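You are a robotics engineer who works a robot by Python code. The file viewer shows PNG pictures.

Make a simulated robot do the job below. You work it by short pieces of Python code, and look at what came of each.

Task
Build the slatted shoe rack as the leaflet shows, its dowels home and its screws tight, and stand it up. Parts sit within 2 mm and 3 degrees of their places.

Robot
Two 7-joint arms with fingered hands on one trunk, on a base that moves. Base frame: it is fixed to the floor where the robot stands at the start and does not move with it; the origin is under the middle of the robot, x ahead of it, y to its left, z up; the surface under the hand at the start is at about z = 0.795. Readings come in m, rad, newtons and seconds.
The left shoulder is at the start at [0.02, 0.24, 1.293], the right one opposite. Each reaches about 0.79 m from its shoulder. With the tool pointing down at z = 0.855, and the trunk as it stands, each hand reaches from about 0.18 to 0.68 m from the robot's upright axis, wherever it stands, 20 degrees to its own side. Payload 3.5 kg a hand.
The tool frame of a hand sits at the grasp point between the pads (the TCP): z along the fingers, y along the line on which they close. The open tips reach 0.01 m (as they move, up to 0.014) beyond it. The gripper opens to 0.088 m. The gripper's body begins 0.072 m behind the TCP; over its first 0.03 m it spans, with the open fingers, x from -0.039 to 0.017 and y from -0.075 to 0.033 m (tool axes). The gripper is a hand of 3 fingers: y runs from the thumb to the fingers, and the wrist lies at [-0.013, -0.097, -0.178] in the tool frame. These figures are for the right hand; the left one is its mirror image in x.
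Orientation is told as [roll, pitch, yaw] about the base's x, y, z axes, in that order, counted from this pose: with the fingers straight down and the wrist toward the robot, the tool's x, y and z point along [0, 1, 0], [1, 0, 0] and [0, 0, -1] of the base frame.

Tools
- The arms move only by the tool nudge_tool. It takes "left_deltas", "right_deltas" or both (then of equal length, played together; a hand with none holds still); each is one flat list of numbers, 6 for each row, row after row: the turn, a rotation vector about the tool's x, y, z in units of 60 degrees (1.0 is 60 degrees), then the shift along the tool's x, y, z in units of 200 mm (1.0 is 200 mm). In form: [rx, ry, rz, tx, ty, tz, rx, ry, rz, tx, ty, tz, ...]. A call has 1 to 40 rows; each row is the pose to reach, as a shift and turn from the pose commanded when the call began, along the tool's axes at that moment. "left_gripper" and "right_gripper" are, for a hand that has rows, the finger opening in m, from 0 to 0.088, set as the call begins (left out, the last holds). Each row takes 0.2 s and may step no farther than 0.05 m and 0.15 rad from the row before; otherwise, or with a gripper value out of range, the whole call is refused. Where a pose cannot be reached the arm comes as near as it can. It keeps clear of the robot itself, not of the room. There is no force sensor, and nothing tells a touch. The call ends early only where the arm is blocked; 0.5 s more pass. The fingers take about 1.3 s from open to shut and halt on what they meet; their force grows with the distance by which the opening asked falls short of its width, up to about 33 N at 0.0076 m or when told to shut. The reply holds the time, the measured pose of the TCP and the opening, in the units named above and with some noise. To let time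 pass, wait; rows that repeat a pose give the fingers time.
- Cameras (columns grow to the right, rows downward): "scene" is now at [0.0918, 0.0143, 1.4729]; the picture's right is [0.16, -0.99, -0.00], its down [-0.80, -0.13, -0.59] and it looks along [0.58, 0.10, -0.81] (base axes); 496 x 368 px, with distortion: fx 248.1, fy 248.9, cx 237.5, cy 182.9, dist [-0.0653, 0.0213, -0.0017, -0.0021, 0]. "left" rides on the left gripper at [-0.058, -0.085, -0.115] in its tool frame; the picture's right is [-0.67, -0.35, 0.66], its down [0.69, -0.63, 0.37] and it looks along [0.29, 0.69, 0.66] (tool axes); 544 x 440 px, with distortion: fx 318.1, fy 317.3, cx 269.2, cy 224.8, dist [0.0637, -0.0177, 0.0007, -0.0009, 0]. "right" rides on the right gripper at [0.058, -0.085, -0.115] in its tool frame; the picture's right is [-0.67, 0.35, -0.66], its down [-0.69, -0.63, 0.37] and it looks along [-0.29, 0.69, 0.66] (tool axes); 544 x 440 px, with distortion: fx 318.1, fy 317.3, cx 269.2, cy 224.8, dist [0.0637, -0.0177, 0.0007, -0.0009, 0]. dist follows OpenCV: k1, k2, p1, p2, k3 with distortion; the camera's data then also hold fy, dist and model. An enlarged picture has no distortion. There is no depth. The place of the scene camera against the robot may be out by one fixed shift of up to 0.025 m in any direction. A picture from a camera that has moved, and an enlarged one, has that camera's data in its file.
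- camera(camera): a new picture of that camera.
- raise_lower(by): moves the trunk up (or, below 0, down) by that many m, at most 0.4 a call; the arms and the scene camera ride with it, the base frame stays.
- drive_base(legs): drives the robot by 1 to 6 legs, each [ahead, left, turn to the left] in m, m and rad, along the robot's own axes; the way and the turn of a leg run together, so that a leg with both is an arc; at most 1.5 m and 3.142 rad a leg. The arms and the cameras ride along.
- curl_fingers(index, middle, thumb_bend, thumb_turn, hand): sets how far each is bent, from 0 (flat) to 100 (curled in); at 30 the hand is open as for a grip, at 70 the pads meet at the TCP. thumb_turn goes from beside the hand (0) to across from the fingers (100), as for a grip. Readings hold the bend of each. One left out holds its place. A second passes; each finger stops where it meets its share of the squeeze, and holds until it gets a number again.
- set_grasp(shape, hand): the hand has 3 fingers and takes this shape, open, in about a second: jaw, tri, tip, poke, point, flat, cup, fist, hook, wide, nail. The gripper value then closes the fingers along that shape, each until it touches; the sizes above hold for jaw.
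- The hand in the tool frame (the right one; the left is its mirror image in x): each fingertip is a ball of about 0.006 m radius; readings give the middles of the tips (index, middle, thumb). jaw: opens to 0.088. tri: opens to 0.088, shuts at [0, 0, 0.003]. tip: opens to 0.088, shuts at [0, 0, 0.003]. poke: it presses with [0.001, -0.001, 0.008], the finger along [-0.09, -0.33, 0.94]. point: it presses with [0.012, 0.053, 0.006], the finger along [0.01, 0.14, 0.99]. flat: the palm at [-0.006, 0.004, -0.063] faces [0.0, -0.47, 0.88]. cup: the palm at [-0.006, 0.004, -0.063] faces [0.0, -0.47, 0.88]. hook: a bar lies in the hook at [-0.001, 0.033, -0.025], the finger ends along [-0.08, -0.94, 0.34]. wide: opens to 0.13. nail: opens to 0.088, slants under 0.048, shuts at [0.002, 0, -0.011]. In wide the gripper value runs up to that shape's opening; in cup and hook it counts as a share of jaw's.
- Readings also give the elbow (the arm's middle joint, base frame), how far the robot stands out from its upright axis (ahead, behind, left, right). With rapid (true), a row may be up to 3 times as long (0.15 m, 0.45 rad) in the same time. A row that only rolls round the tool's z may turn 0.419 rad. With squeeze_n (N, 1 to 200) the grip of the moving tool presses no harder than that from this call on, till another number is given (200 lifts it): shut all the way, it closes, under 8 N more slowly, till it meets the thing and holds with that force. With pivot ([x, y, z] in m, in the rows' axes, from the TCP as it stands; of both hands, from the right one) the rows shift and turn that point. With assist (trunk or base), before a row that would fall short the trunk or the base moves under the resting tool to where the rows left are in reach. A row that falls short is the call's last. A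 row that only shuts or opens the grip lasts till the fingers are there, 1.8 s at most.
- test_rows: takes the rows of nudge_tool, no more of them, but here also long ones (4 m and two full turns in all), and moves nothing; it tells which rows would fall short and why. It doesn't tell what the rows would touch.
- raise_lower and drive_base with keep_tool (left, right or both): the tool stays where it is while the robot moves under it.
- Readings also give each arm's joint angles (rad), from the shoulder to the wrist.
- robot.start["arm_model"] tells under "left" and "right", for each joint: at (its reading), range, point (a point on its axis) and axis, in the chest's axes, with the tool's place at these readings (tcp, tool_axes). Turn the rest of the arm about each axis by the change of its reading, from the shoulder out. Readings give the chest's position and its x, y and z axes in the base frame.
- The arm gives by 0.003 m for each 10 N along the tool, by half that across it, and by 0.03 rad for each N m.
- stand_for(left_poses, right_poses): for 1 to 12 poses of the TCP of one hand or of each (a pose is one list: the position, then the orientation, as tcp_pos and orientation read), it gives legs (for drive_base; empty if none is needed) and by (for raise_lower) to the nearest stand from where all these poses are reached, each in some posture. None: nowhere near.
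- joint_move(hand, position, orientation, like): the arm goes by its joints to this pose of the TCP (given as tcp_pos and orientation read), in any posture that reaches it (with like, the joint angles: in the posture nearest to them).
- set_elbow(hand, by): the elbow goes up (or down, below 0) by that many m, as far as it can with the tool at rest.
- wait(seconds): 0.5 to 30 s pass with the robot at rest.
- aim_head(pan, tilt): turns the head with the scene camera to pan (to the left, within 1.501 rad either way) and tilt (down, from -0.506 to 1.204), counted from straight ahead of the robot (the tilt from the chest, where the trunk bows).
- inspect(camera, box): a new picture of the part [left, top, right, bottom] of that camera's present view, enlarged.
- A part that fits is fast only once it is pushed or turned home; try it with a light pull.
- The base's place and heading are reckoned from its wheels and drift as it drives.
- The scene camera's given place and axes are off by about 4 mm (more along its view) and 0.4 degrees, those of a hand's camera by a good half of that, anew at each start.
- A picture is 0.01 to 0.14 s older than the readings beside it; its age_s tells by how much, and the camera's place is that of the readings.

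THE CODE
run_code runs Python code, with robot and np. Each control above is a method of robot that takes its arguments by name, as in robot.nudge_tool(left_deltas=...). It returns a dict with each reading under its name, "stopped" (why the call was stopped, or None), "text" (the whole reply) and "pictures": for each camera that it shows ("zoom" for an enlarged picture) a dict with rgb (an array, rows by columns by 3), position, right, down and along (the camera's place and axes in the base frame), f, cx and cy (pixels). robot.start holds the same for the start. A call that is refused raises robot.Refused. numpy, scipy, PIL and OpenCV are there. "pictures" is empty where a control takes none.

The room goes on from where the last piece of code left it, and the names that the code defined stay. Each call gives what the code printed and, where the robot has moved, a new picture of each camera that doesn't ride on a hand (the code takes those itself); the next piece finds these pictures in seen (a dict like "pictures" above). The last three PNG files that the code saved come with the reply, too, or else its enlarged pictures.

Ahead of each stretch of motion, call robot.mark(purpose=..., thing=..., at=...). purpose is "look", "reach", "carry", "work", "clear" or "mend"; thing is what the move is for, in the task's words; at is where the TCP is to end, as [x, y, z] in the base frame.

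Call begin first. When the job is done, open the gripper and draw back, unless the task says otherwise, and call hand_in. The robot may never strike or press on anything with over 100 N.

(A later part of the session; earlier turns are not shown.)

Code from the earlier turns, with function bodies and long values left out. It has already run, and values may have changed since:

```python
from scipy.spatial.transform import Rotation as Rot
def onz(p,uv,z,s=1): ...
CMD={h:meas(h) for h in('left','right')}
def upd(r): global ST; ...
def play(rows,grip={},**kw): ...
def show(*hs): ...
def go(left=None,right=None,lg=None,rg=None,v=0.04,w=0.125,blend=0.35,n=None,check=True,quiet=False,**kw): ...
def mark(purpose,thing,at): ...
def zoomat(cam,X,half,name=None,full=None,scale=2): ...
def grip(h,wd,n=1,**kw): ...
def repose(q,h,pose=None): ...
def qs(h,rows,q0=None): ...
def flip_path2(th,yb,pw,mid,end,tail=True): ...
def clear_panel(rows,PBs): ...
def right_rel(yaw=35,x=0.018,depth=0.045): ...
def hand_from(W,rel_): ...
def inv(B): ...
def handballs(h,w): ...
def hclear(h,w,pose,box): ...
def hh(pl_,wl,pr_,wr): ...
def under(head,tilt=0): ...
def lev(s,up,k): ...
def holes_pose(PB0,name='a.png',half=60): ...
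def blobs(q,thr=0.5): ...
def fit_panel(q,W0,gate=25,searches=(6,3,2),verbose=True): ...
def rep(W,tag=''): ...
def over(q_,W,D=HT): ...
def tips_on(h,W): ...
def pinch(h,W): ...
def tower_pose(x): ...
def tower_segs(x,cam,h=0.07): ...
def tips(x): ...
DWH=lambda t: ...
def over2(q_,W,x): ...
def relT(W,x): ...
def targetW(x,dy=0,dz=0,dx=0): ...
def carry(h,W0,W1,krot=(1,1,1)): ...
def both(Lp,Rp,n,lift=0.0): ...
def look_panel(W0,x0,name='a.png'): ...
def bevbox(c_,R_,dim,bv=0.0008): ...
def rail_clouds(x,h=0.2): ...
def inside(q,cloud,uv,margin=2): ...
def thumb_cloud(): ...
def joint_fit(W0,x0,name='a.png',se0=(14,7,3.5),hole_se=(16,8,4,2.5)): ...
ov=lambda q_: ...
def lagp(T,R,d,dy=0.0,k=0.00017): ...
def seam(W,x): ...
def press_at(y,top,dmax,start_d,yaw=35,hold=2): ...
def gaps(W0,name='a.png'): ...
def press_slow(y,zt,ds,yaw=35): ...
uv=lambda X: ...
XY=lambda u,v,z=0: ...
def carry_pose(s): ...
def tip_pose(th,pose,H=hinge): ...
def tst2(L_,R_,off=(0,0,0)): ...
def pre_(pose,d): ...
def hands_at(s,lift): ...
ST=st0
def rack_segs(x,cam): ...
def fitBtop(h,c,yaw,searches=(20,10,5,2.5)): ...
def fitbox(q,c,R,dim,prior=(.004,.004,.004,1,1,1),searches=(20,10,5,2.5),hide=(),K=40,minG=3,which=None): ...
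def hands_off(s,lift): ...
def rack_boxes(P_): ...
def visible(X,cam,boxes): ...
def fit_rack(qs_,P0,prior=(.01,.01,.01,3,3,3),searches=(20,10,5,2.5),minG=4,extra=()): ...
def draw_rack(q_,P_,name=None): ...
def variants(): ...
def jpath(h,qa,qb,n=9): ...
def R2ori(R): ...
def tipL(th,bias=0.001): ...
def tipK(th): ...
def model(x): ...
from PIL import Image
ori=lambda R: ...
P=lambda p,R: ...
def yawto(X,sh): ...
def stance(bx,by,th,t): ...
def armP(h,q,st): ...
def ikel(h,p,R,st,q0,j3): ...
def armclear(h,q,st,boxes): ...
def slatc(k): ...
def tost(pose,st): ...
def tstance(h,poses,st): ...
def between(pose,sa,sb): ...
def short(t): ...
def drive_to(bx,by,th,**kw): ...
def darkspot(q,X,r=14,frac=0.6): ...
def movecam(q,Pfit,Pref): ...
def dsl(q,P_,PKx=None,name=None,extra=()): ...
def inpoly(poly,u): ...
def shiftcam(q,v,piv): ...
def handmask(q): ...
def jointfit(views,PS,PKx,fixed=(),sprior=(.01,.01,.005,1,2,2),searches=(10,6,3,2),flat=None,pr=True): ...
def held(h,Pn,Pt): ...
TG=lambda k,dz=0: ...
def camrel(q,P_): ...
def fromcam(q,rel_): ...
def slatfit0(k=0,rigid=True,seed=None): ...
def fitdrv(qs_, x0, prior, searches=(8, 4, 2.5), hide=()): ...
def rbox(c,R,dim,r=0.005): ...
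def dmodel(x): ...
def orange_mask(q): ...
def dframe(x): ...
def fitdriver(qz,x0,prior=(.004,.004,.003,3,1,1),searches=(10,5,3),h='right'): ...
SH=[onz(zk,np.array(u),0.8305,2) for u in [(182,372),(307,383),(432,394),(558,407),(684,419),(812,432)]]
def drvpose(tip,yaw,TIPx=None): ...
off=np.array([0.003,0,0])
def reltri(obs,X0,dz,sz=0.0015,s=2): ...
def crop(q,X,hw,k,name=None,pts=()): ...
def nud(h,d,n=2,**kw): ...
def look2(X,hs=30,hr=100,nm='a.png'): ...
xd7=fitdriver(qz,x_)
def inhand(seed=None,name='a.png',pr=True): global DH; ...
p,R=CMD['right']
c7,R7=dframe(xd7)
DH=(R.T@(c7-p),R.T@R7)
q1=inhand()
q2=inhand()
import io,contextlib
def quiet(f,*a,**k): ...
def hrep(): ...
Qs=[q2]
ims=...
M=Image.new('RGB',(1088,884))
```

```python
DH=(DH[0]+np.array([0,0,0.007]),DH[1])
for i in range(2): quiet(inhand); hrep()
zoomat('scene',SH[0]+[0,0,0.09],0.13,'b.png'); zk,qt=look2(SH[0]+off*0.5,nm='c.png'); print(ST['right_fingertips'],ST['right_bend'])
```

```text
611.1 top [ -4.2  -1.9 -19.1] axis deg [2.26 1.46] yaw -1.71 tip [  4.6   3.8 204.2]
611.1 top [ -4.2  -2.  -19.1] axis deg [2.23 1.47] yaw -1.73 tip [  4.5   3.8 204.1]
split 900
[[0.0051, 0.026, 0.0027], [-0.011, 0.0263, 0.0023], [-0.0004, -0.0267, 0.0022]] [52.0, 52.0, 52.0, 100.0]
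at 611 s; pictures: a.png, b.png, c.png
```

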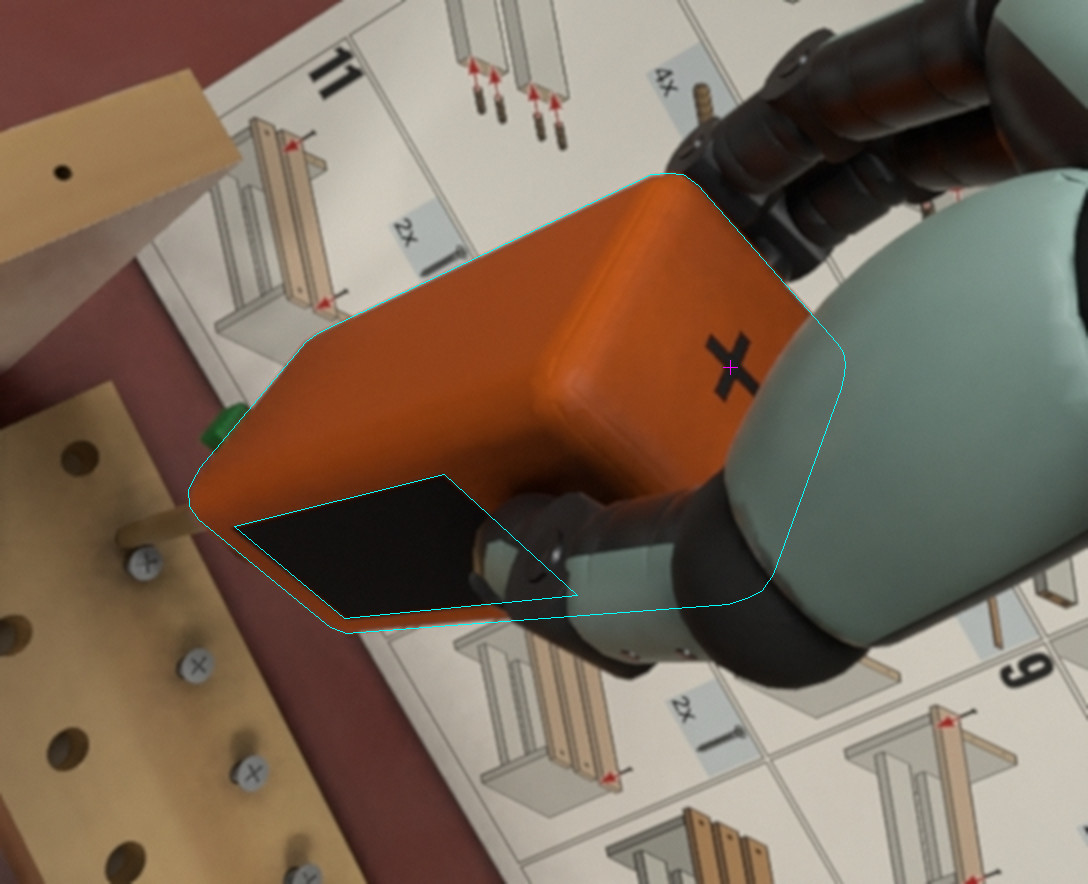

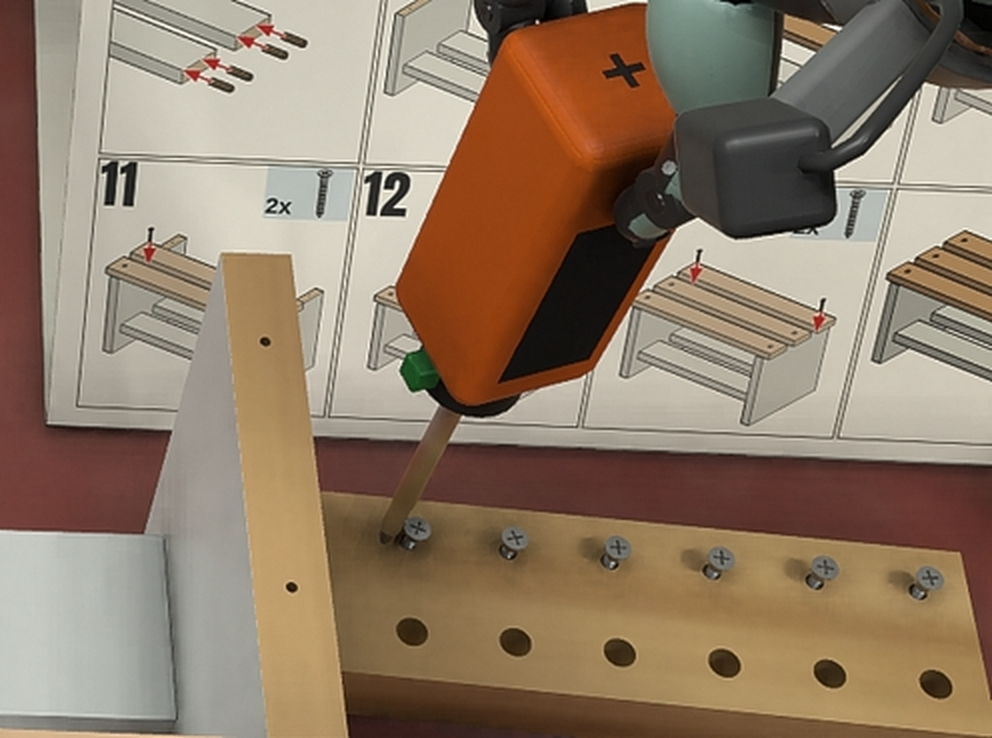

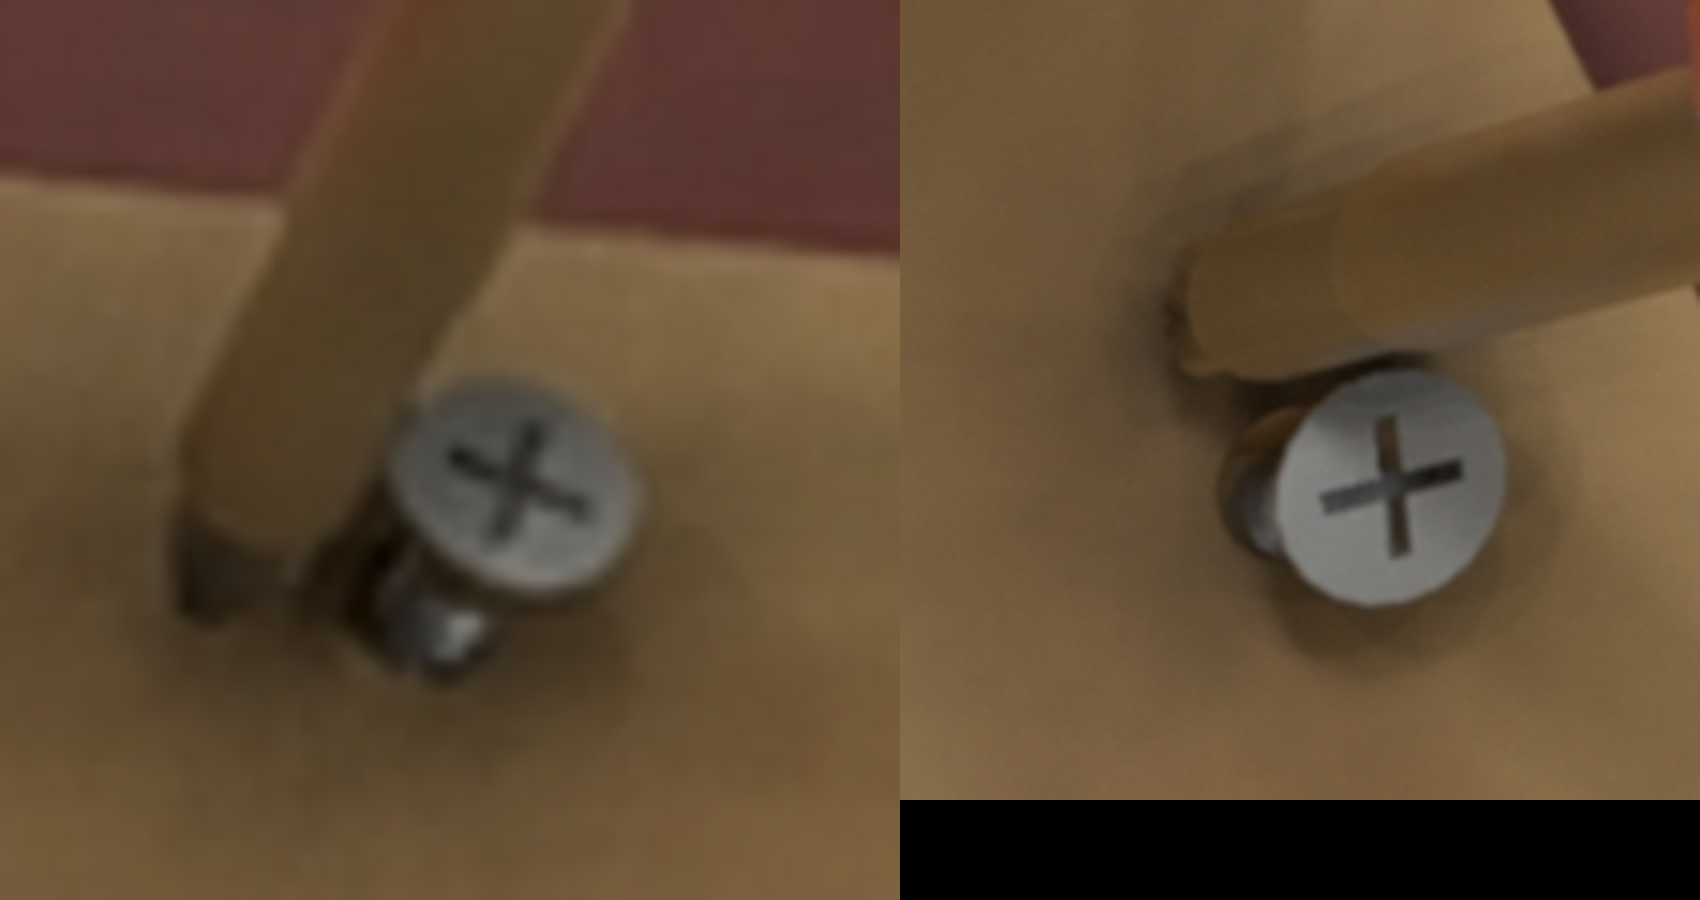

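```python
mark('mend','cordless screwdriver',CMD['right'][0]-[0,0,0.025])
p,R=CMD['right']; axw=R@(-DH[1][:,2])
play({'right':[(p,R)]},squeeze_n=3)
go(right=[(p+axw*0.025,R)],v=0.007)
DH=(DH[0]+(-DH[1][:,2])*-0.023,DH[1])
for i in range(2): quiet(inhand); hrep()
zk,qt=look2(SH[0]+off*0.5,nm='c.png'); print(ST['right_fingertips'],ST['right_bend'])
```

```text
right pos [ 0.6043 -0.0835  1.0044] err mm [-1.4  2.5  3.9] rot err deg [-0.08 -0.37 -0.16] w 0.0396 t 613.3
613.3 top [ -3.4  -3.3 -40.4] axis deg [0.74 2.53] yaw -1.76 tip [ -0.5   6.6 182.9]
613.3 top [ -1.8  -2.8 -40.7] axis deg [-2.09  1.8 ] yaw -0.35 tip [ -9.9   4.3 182.5]
split 900
[[0.0063, 0.025, 0.0029], [-0.011, 0.0263, 0.0023], [0.0006, -0.0254, 0.0032]] [53.0, 52.0, 51.0, 100.0]
at 618 s; pictures: scene, a.png, c.png
```

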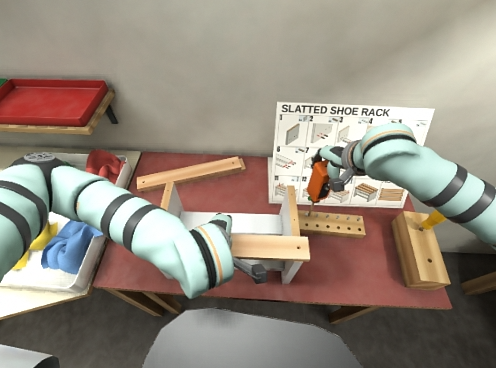

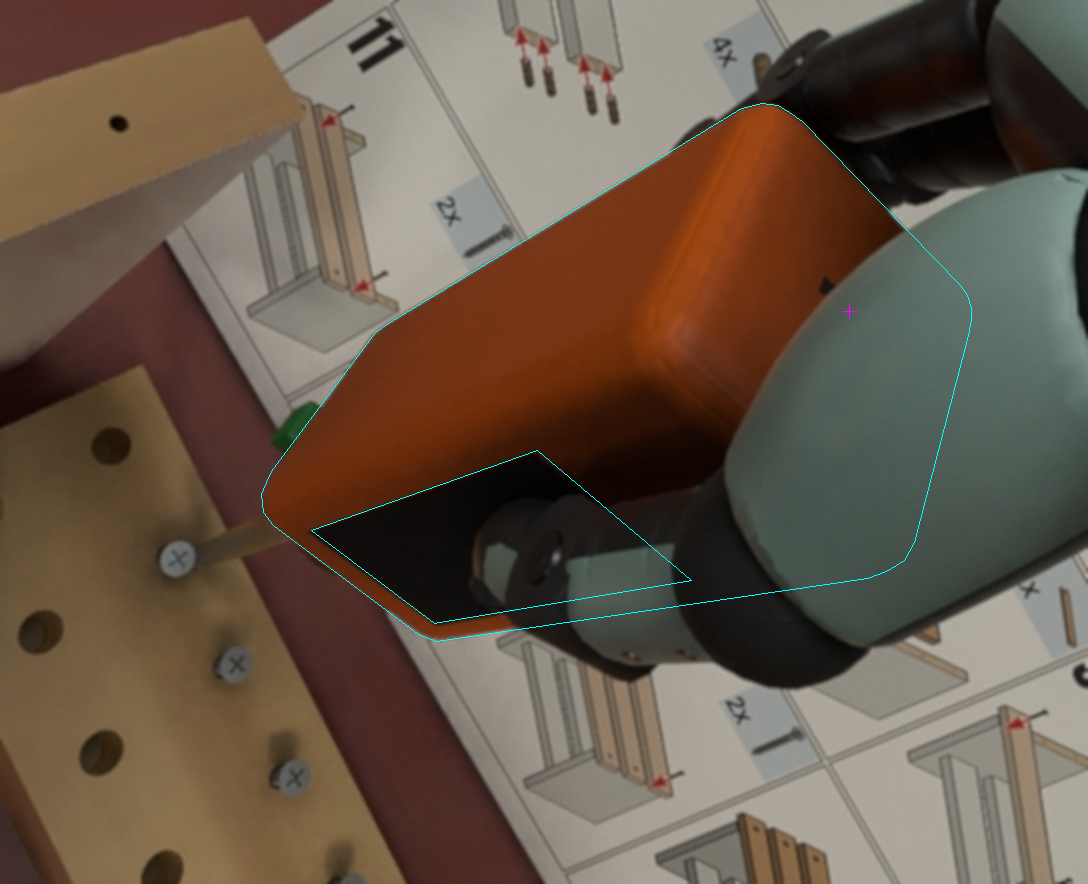

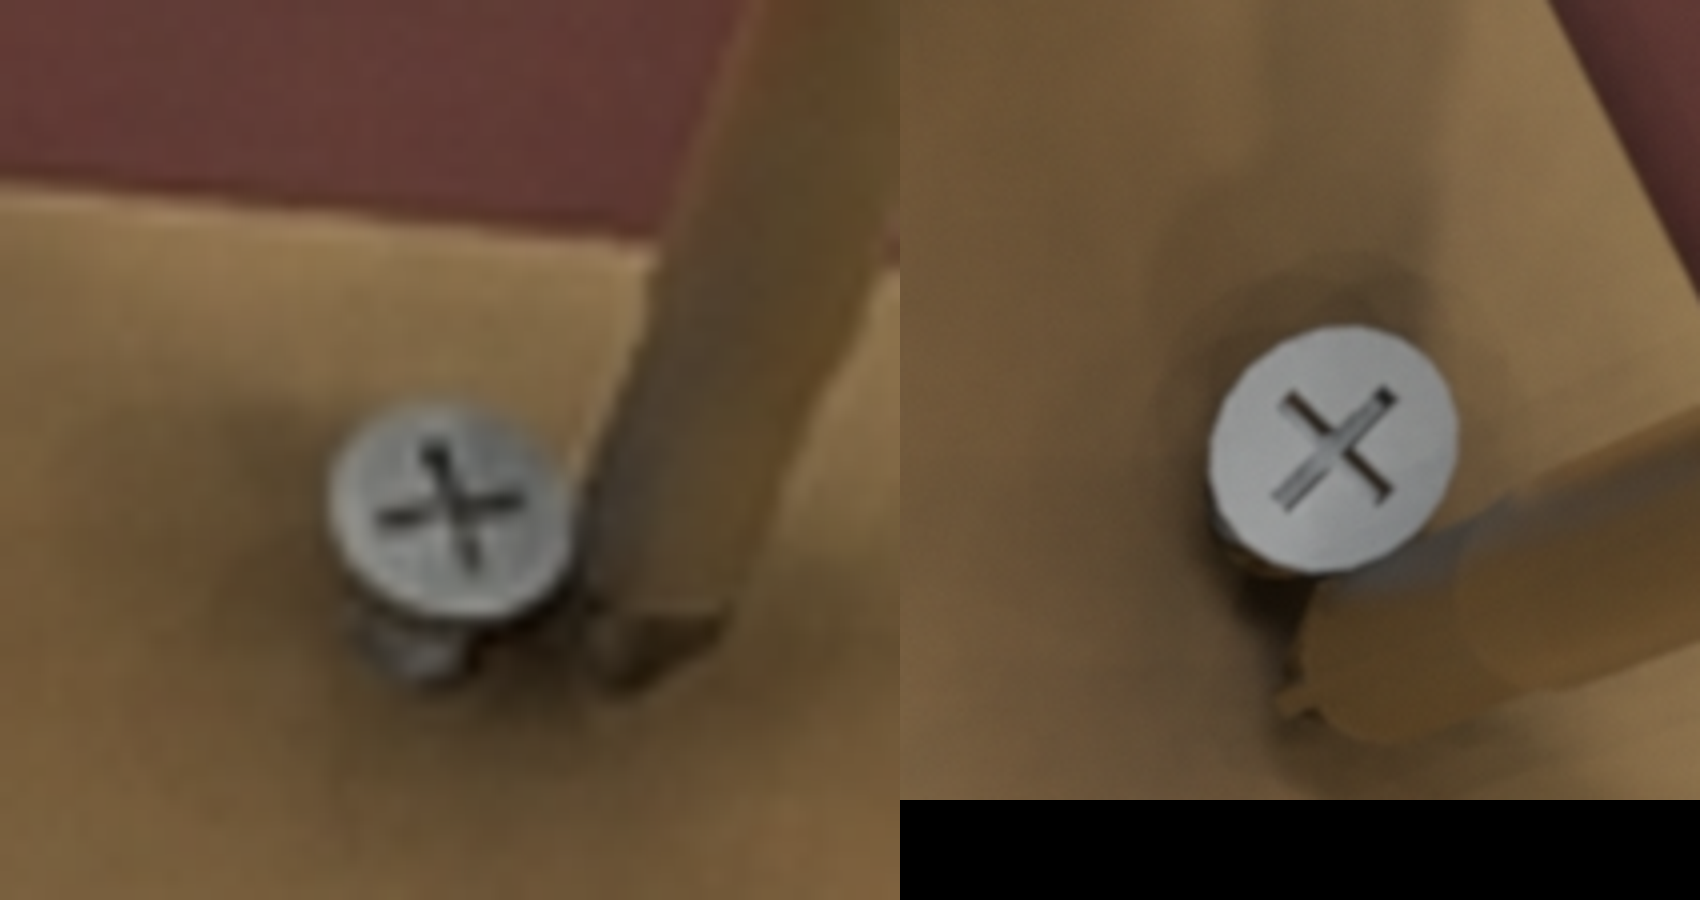

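```python
p,R=CMD['right']
play({'right':[(p+[0,0,0.002],R),(p+[0,0,0.003],R),(p+[0,0,0.003],R)]},{'right':0.028},squeeze_n=15)
go(right=[(p+[0,0,0.028],R)],n=3)
quiet(inhand); quiet(inhand); hrep(); print(ST['right_grip_width'])
for i in range(3):
    r=upd(robot.wait(seconds=0.5)); quiet(inhand); hrep(); print(ST['right_grip_width'])
zk,qt=look2(SH[0]+off*0.5+[0,0,0.005],nm='c.png')
```

```text
right pos [ 0.6056 -0.0839  1.0269] err mm [-0.1  2.1 -1.6] rot err deg [-0.16 -0.27 -0.1 ] w 0.0366 t 621.5
621.5 top [ -4.3  -1.  -40.5] axis deg [ 1.17 -0.21] yaw 0.01 tip [  0.2  -1.8 182.9]
0.0366
622.0 top [ -4.4  -0.8 -40.5] axis deg [ 1.19 -0.27] yaw 0.04 tip [  0.2  -1.9 183. ]
0.0366
622.5 top [ -4.1  -1.4 -40.7] axis deg [ 1.03 -0.03] yaw -0.12 tip [ -0.1  -1.5 182.7]
0.0366
623.0 top [ -3.8  -1.2 -40.5] axis deg [ 1.26 -0.08] yaw -1.45 tip [  1.1  -1.5 182.9]
0.0361
split 900
at 623 s; pictures: scene, a.png, c.png
```

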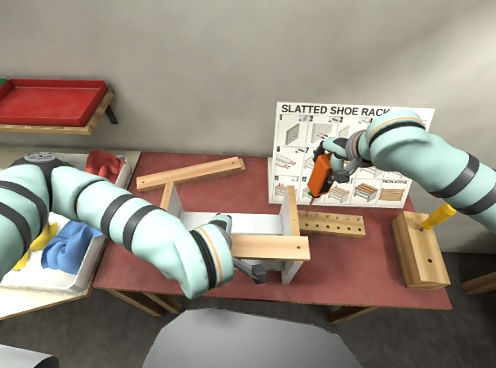

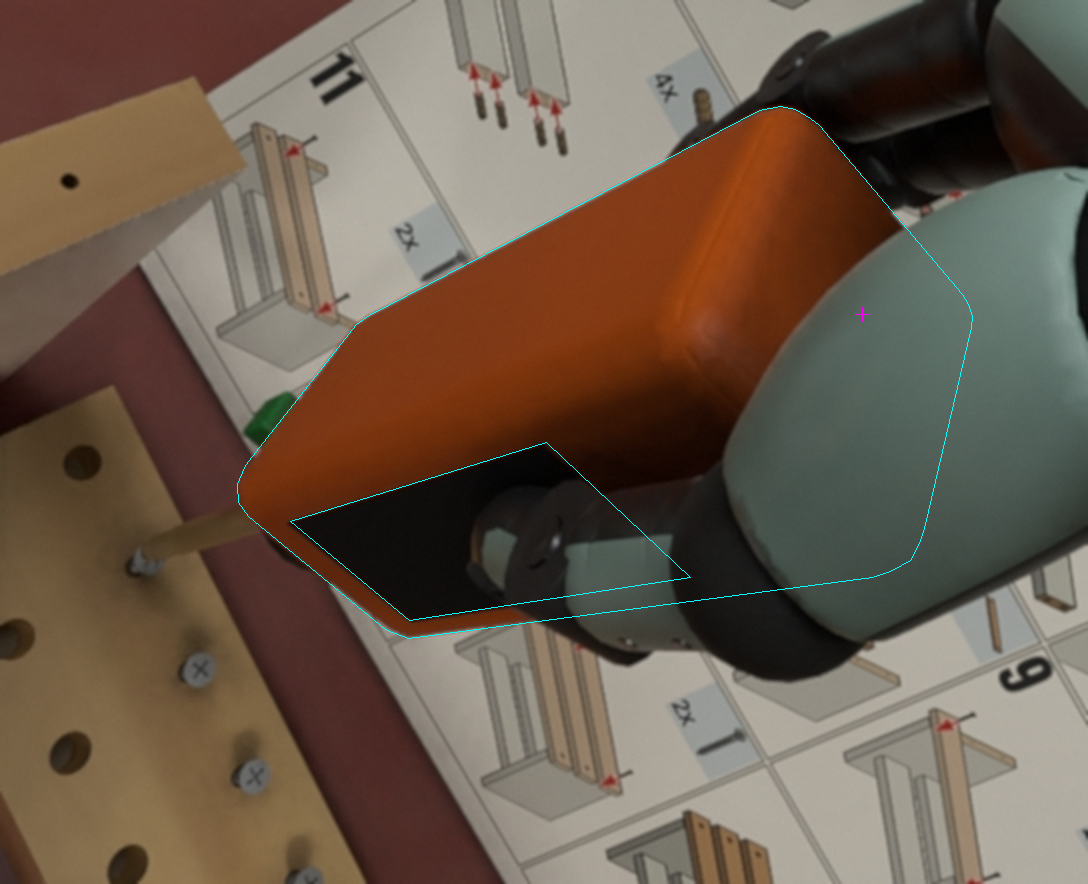

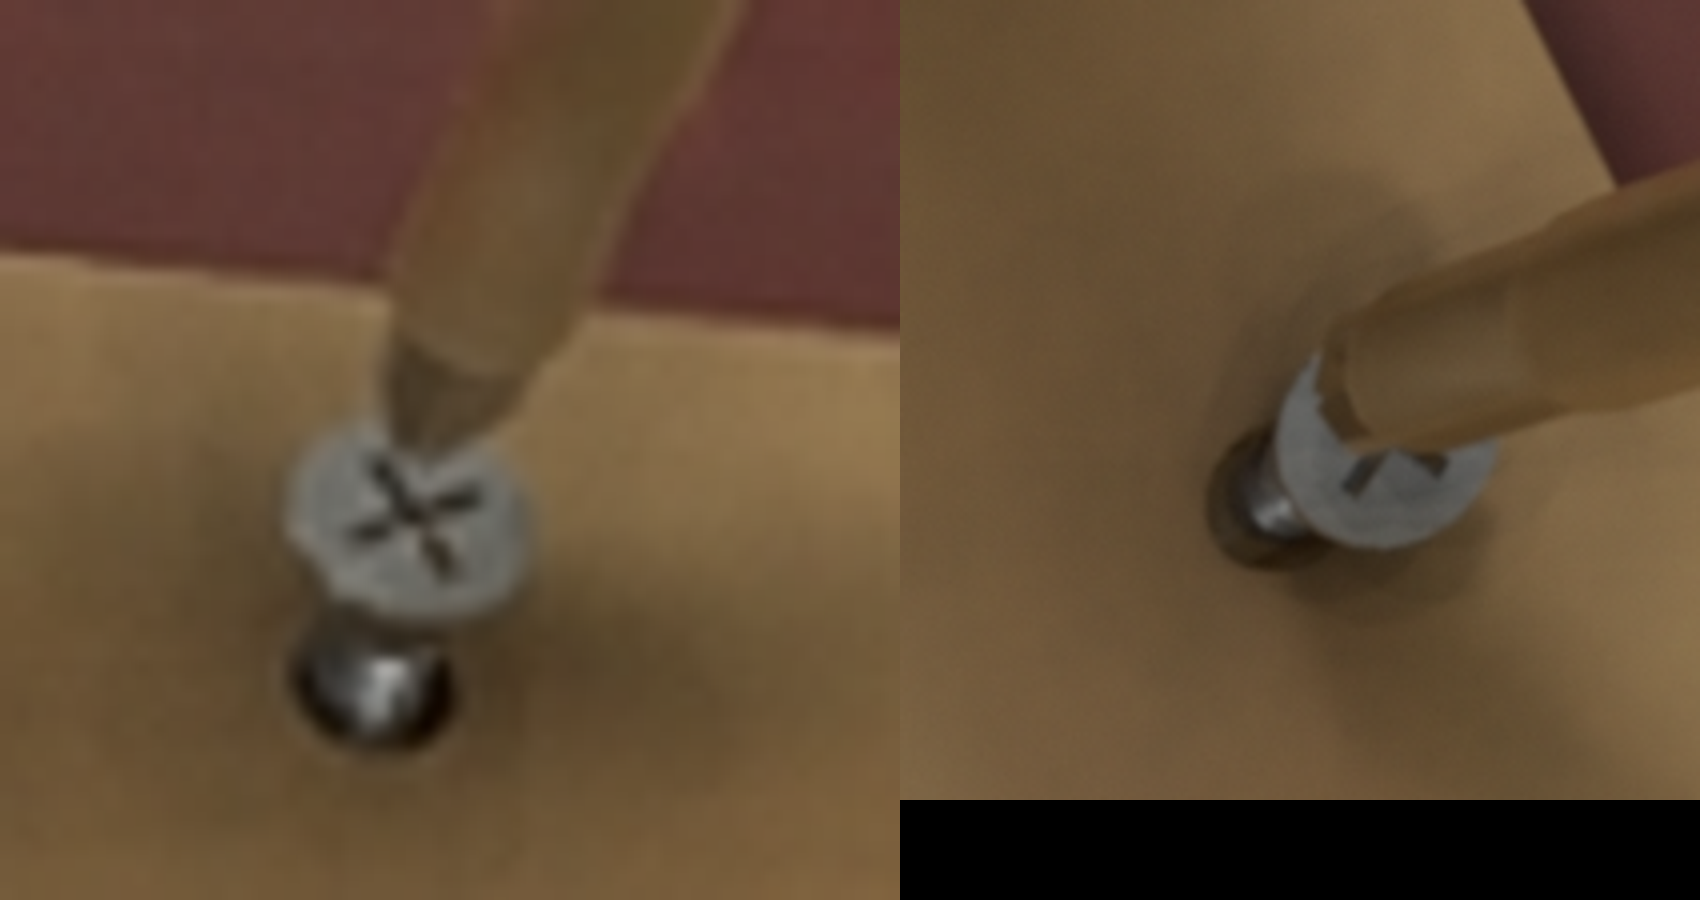

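```python
print(CMD['right'][0][2]-0.1829-0.8305)
dl=reltri([(zk,(410,515),(418,462),6),(qt,(488,432),(422,395),8)],SH[0],0.0135,s=1)
```

```text
0.015105976746492278
delta mm [-5.22  3.99 13.43] res [-0.6 -0.5 -0.   1.  -0. ]
at 623 s; pictures: none, as the robot has not moved
```

```python
def tipW(): p,R=CMD['right']; return p+R@(DH[0]-DH[1][:,2]*0.2235)
hd=onz(qt,np.array([488,432]),0.8312,1); print('body-fit tip - head',np.round((tipW()-hd)*1000,1))
mark('reach','screw',CMD['right'][0]-dl)
nud('right',-dl+[0,0,0.003],n=3); quiet(inhand); hrep(); zk,qt=look2(SH[0]+off*0.5+[0,0,0.002],nm='c.png')
```

```text
body-fit tip - head [-4.6  3.7 14.4]
right pos [ 0.6111 -0.0887  1.0158] err mm [ 0.2  1.3 -2.3] rot err deg [-0.05 -0.24 -0.1 ] w 0.0361 t 624.5
624.5 top [ -3.6  -1.8 -40.8] axis deg [1.3  0.22] yaw -1.6 tip [  1.4  -1.  182.6]
split 900
at 624 s; pictures: scene, a.png, c.png
```

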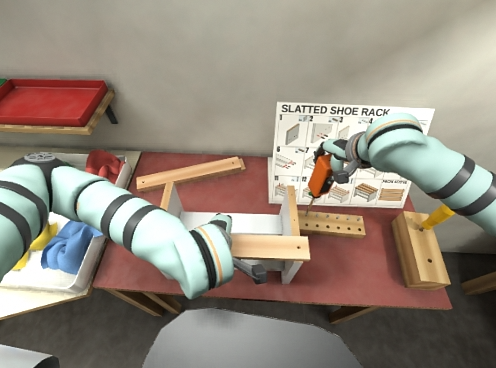

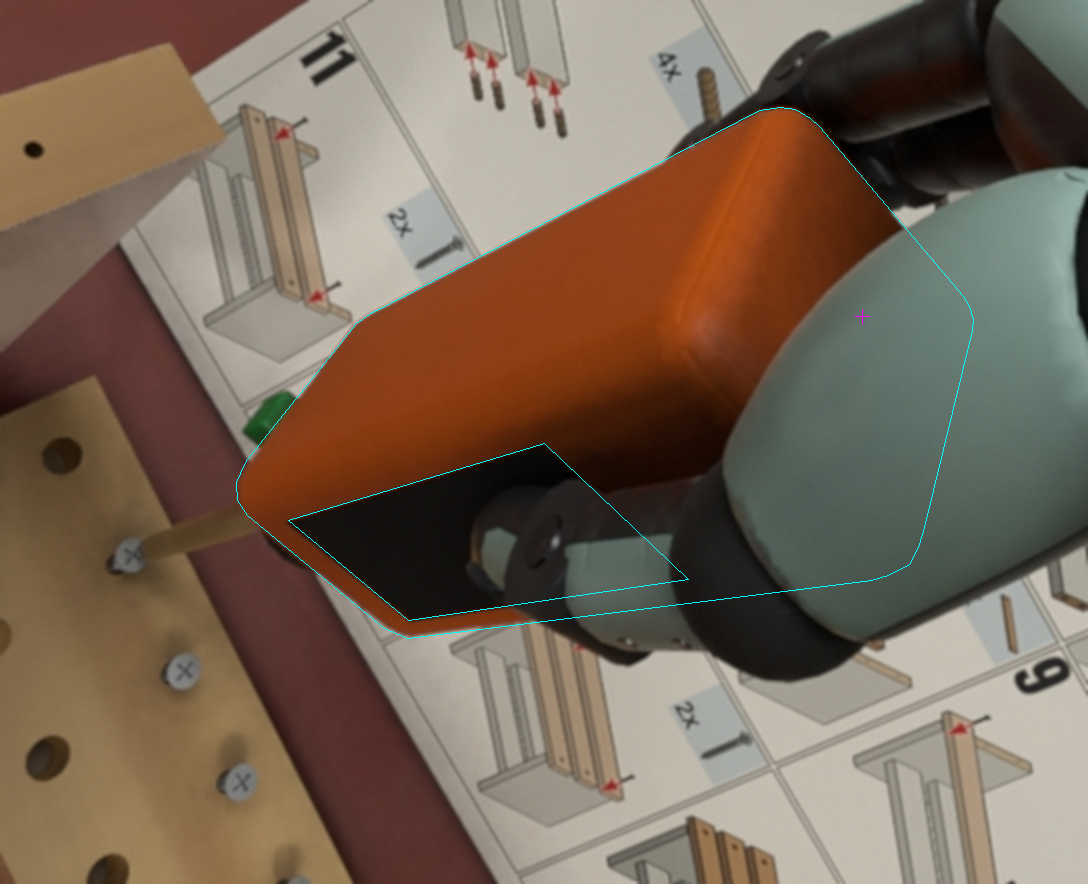

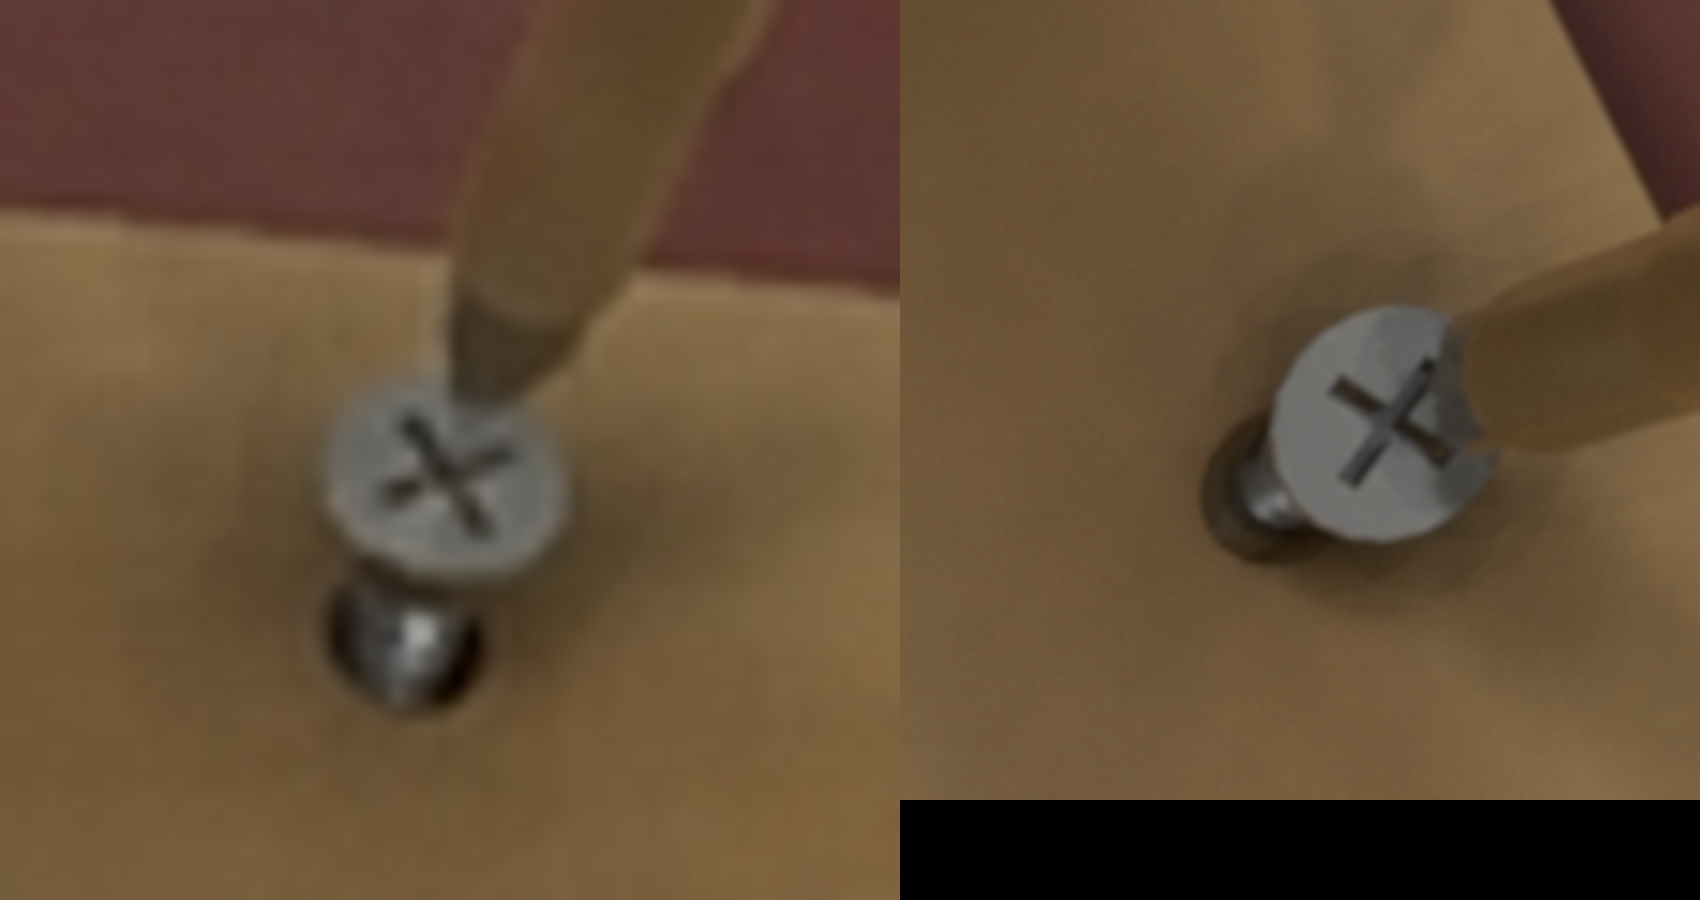

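```python
dl=reltri([(zk,(447,476),(477,400),6),(qt,(486,423),(556,402),8)],SH[0],0.003,s=1)
p,R=CMD['right']; d0=-dl*[1,1,0]
play({'right':[(p+d0,R),(p+d0-[0,0,0.002],R),(p+d0-[0,0,0.0045],R),(p+d0-[0,0,0.0065],R)]}); show('right')
zk,qt=look2(SH[0]+off*0.5+[0,0,0.002],nm='c.png'); quiet(inhand); hrep()
```

```text
delta mm [ 1.27 -0.63  2.82] res [-0.  -0.1 -0.1  0.1 -0.1]
right pos [ 0.6095 -0.0898  1.0118] err mm [-0.1 -0.4  0.2] rot err deg [-0.05 -0.24  0.02] w 0.0362 t 625.5
split 900
625.5 top [ -4.1  -1.4 -40.6] axis deg [1.43 0.03] yaw -0.96 tip [  1.5  -1.3 182.8]
at 626 s; pictures: scene, c.png, a.png
```

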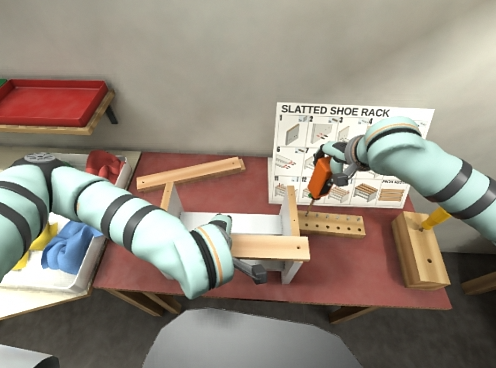

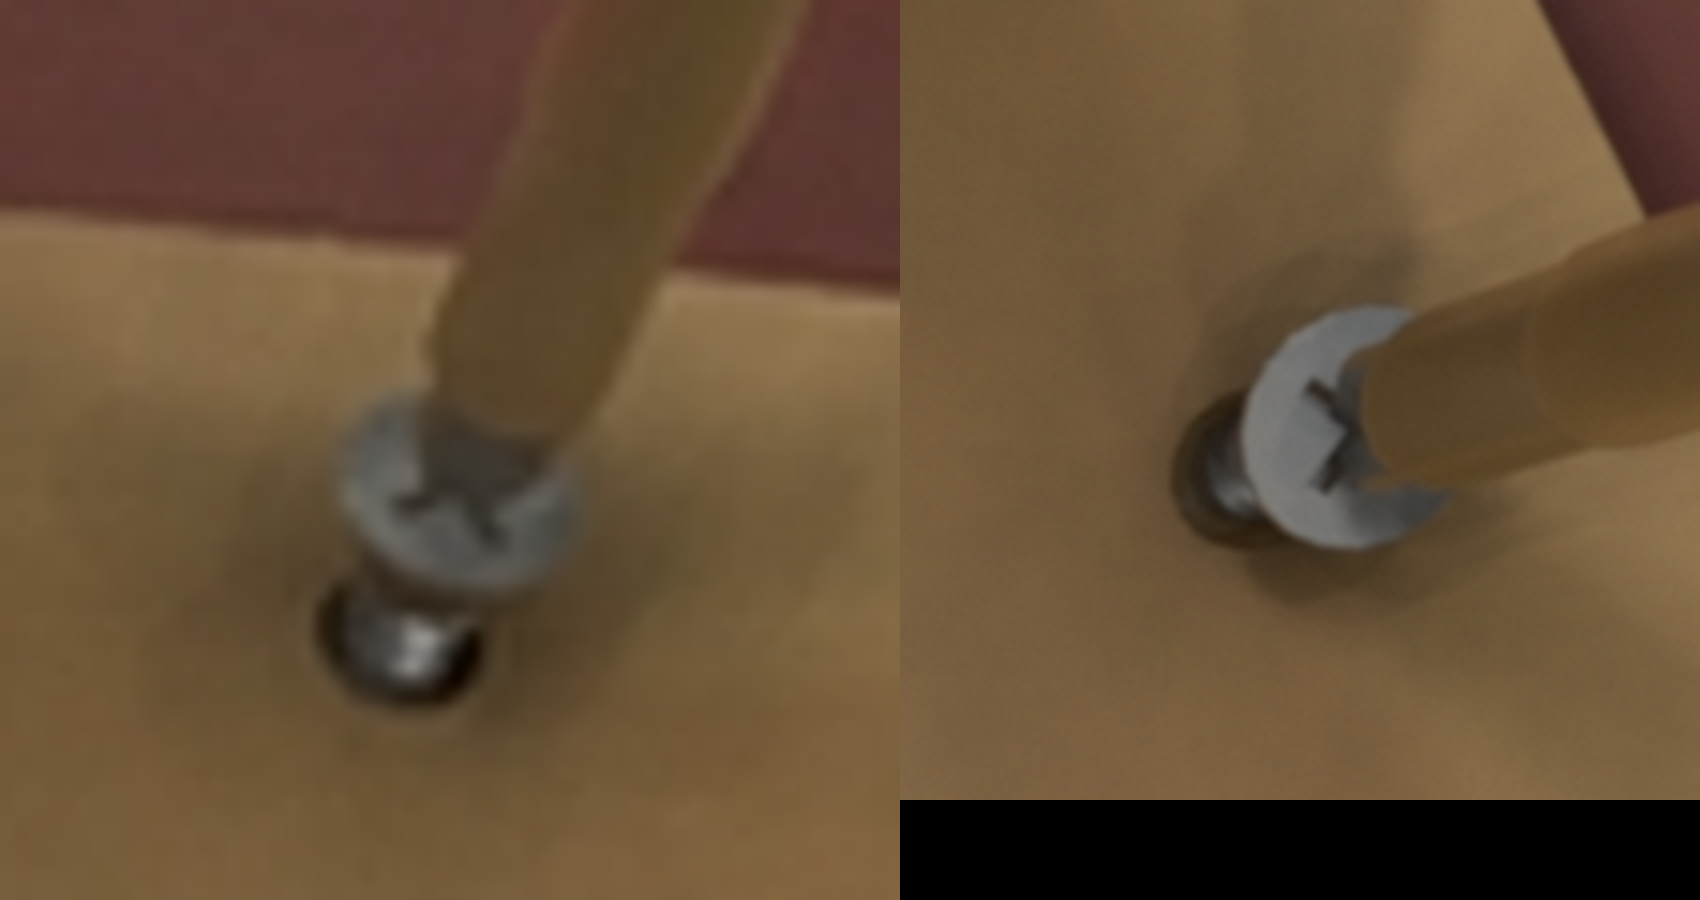

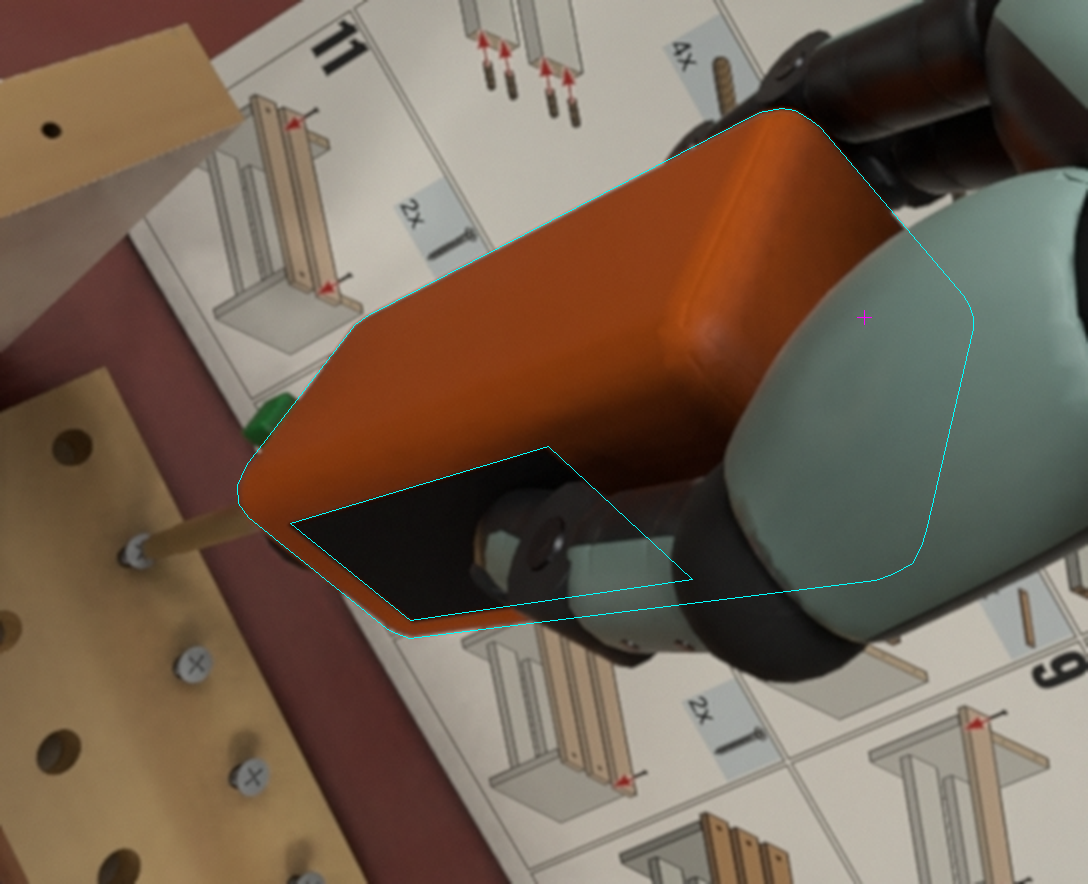

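```python
p,R=CMD['right']; d0=np.array([-0.0005,0.001,0])
play({'right':[(p+d0-[0,0,0.0015],R),(p+d0-[0,0,0.003],R)]}); show('right')
zk,qt=look2(SH[0]+off*0.5+[0,0,0.002],nm='b.png')
mark('carry','screw',p+[0,0,0.012])
p,R=CMD['right']; go(right=[(p+[0,0,0.016],R)],n=4)
zk,qt=look2(SH[0]+off*0.5+[0,0,0.004],nm='c.png')
```

```text
right pos [ 0.6086 -0.0877  1.0092] err mm [-0.5  0.7  0.6] rot err deg [-0.15 -0.33 -0.1 ] w 0.0361 t 626.8
split 900
right pos [ 0.6086 -0.0881  1.0242] err mm [-0.5  0.3 -0.4] rot err deg [-0.05 -0.24 -0.1 ] w 0.0362 t 628.7
split 900
at 629 s; pictures: scene, b.png, c.png
```

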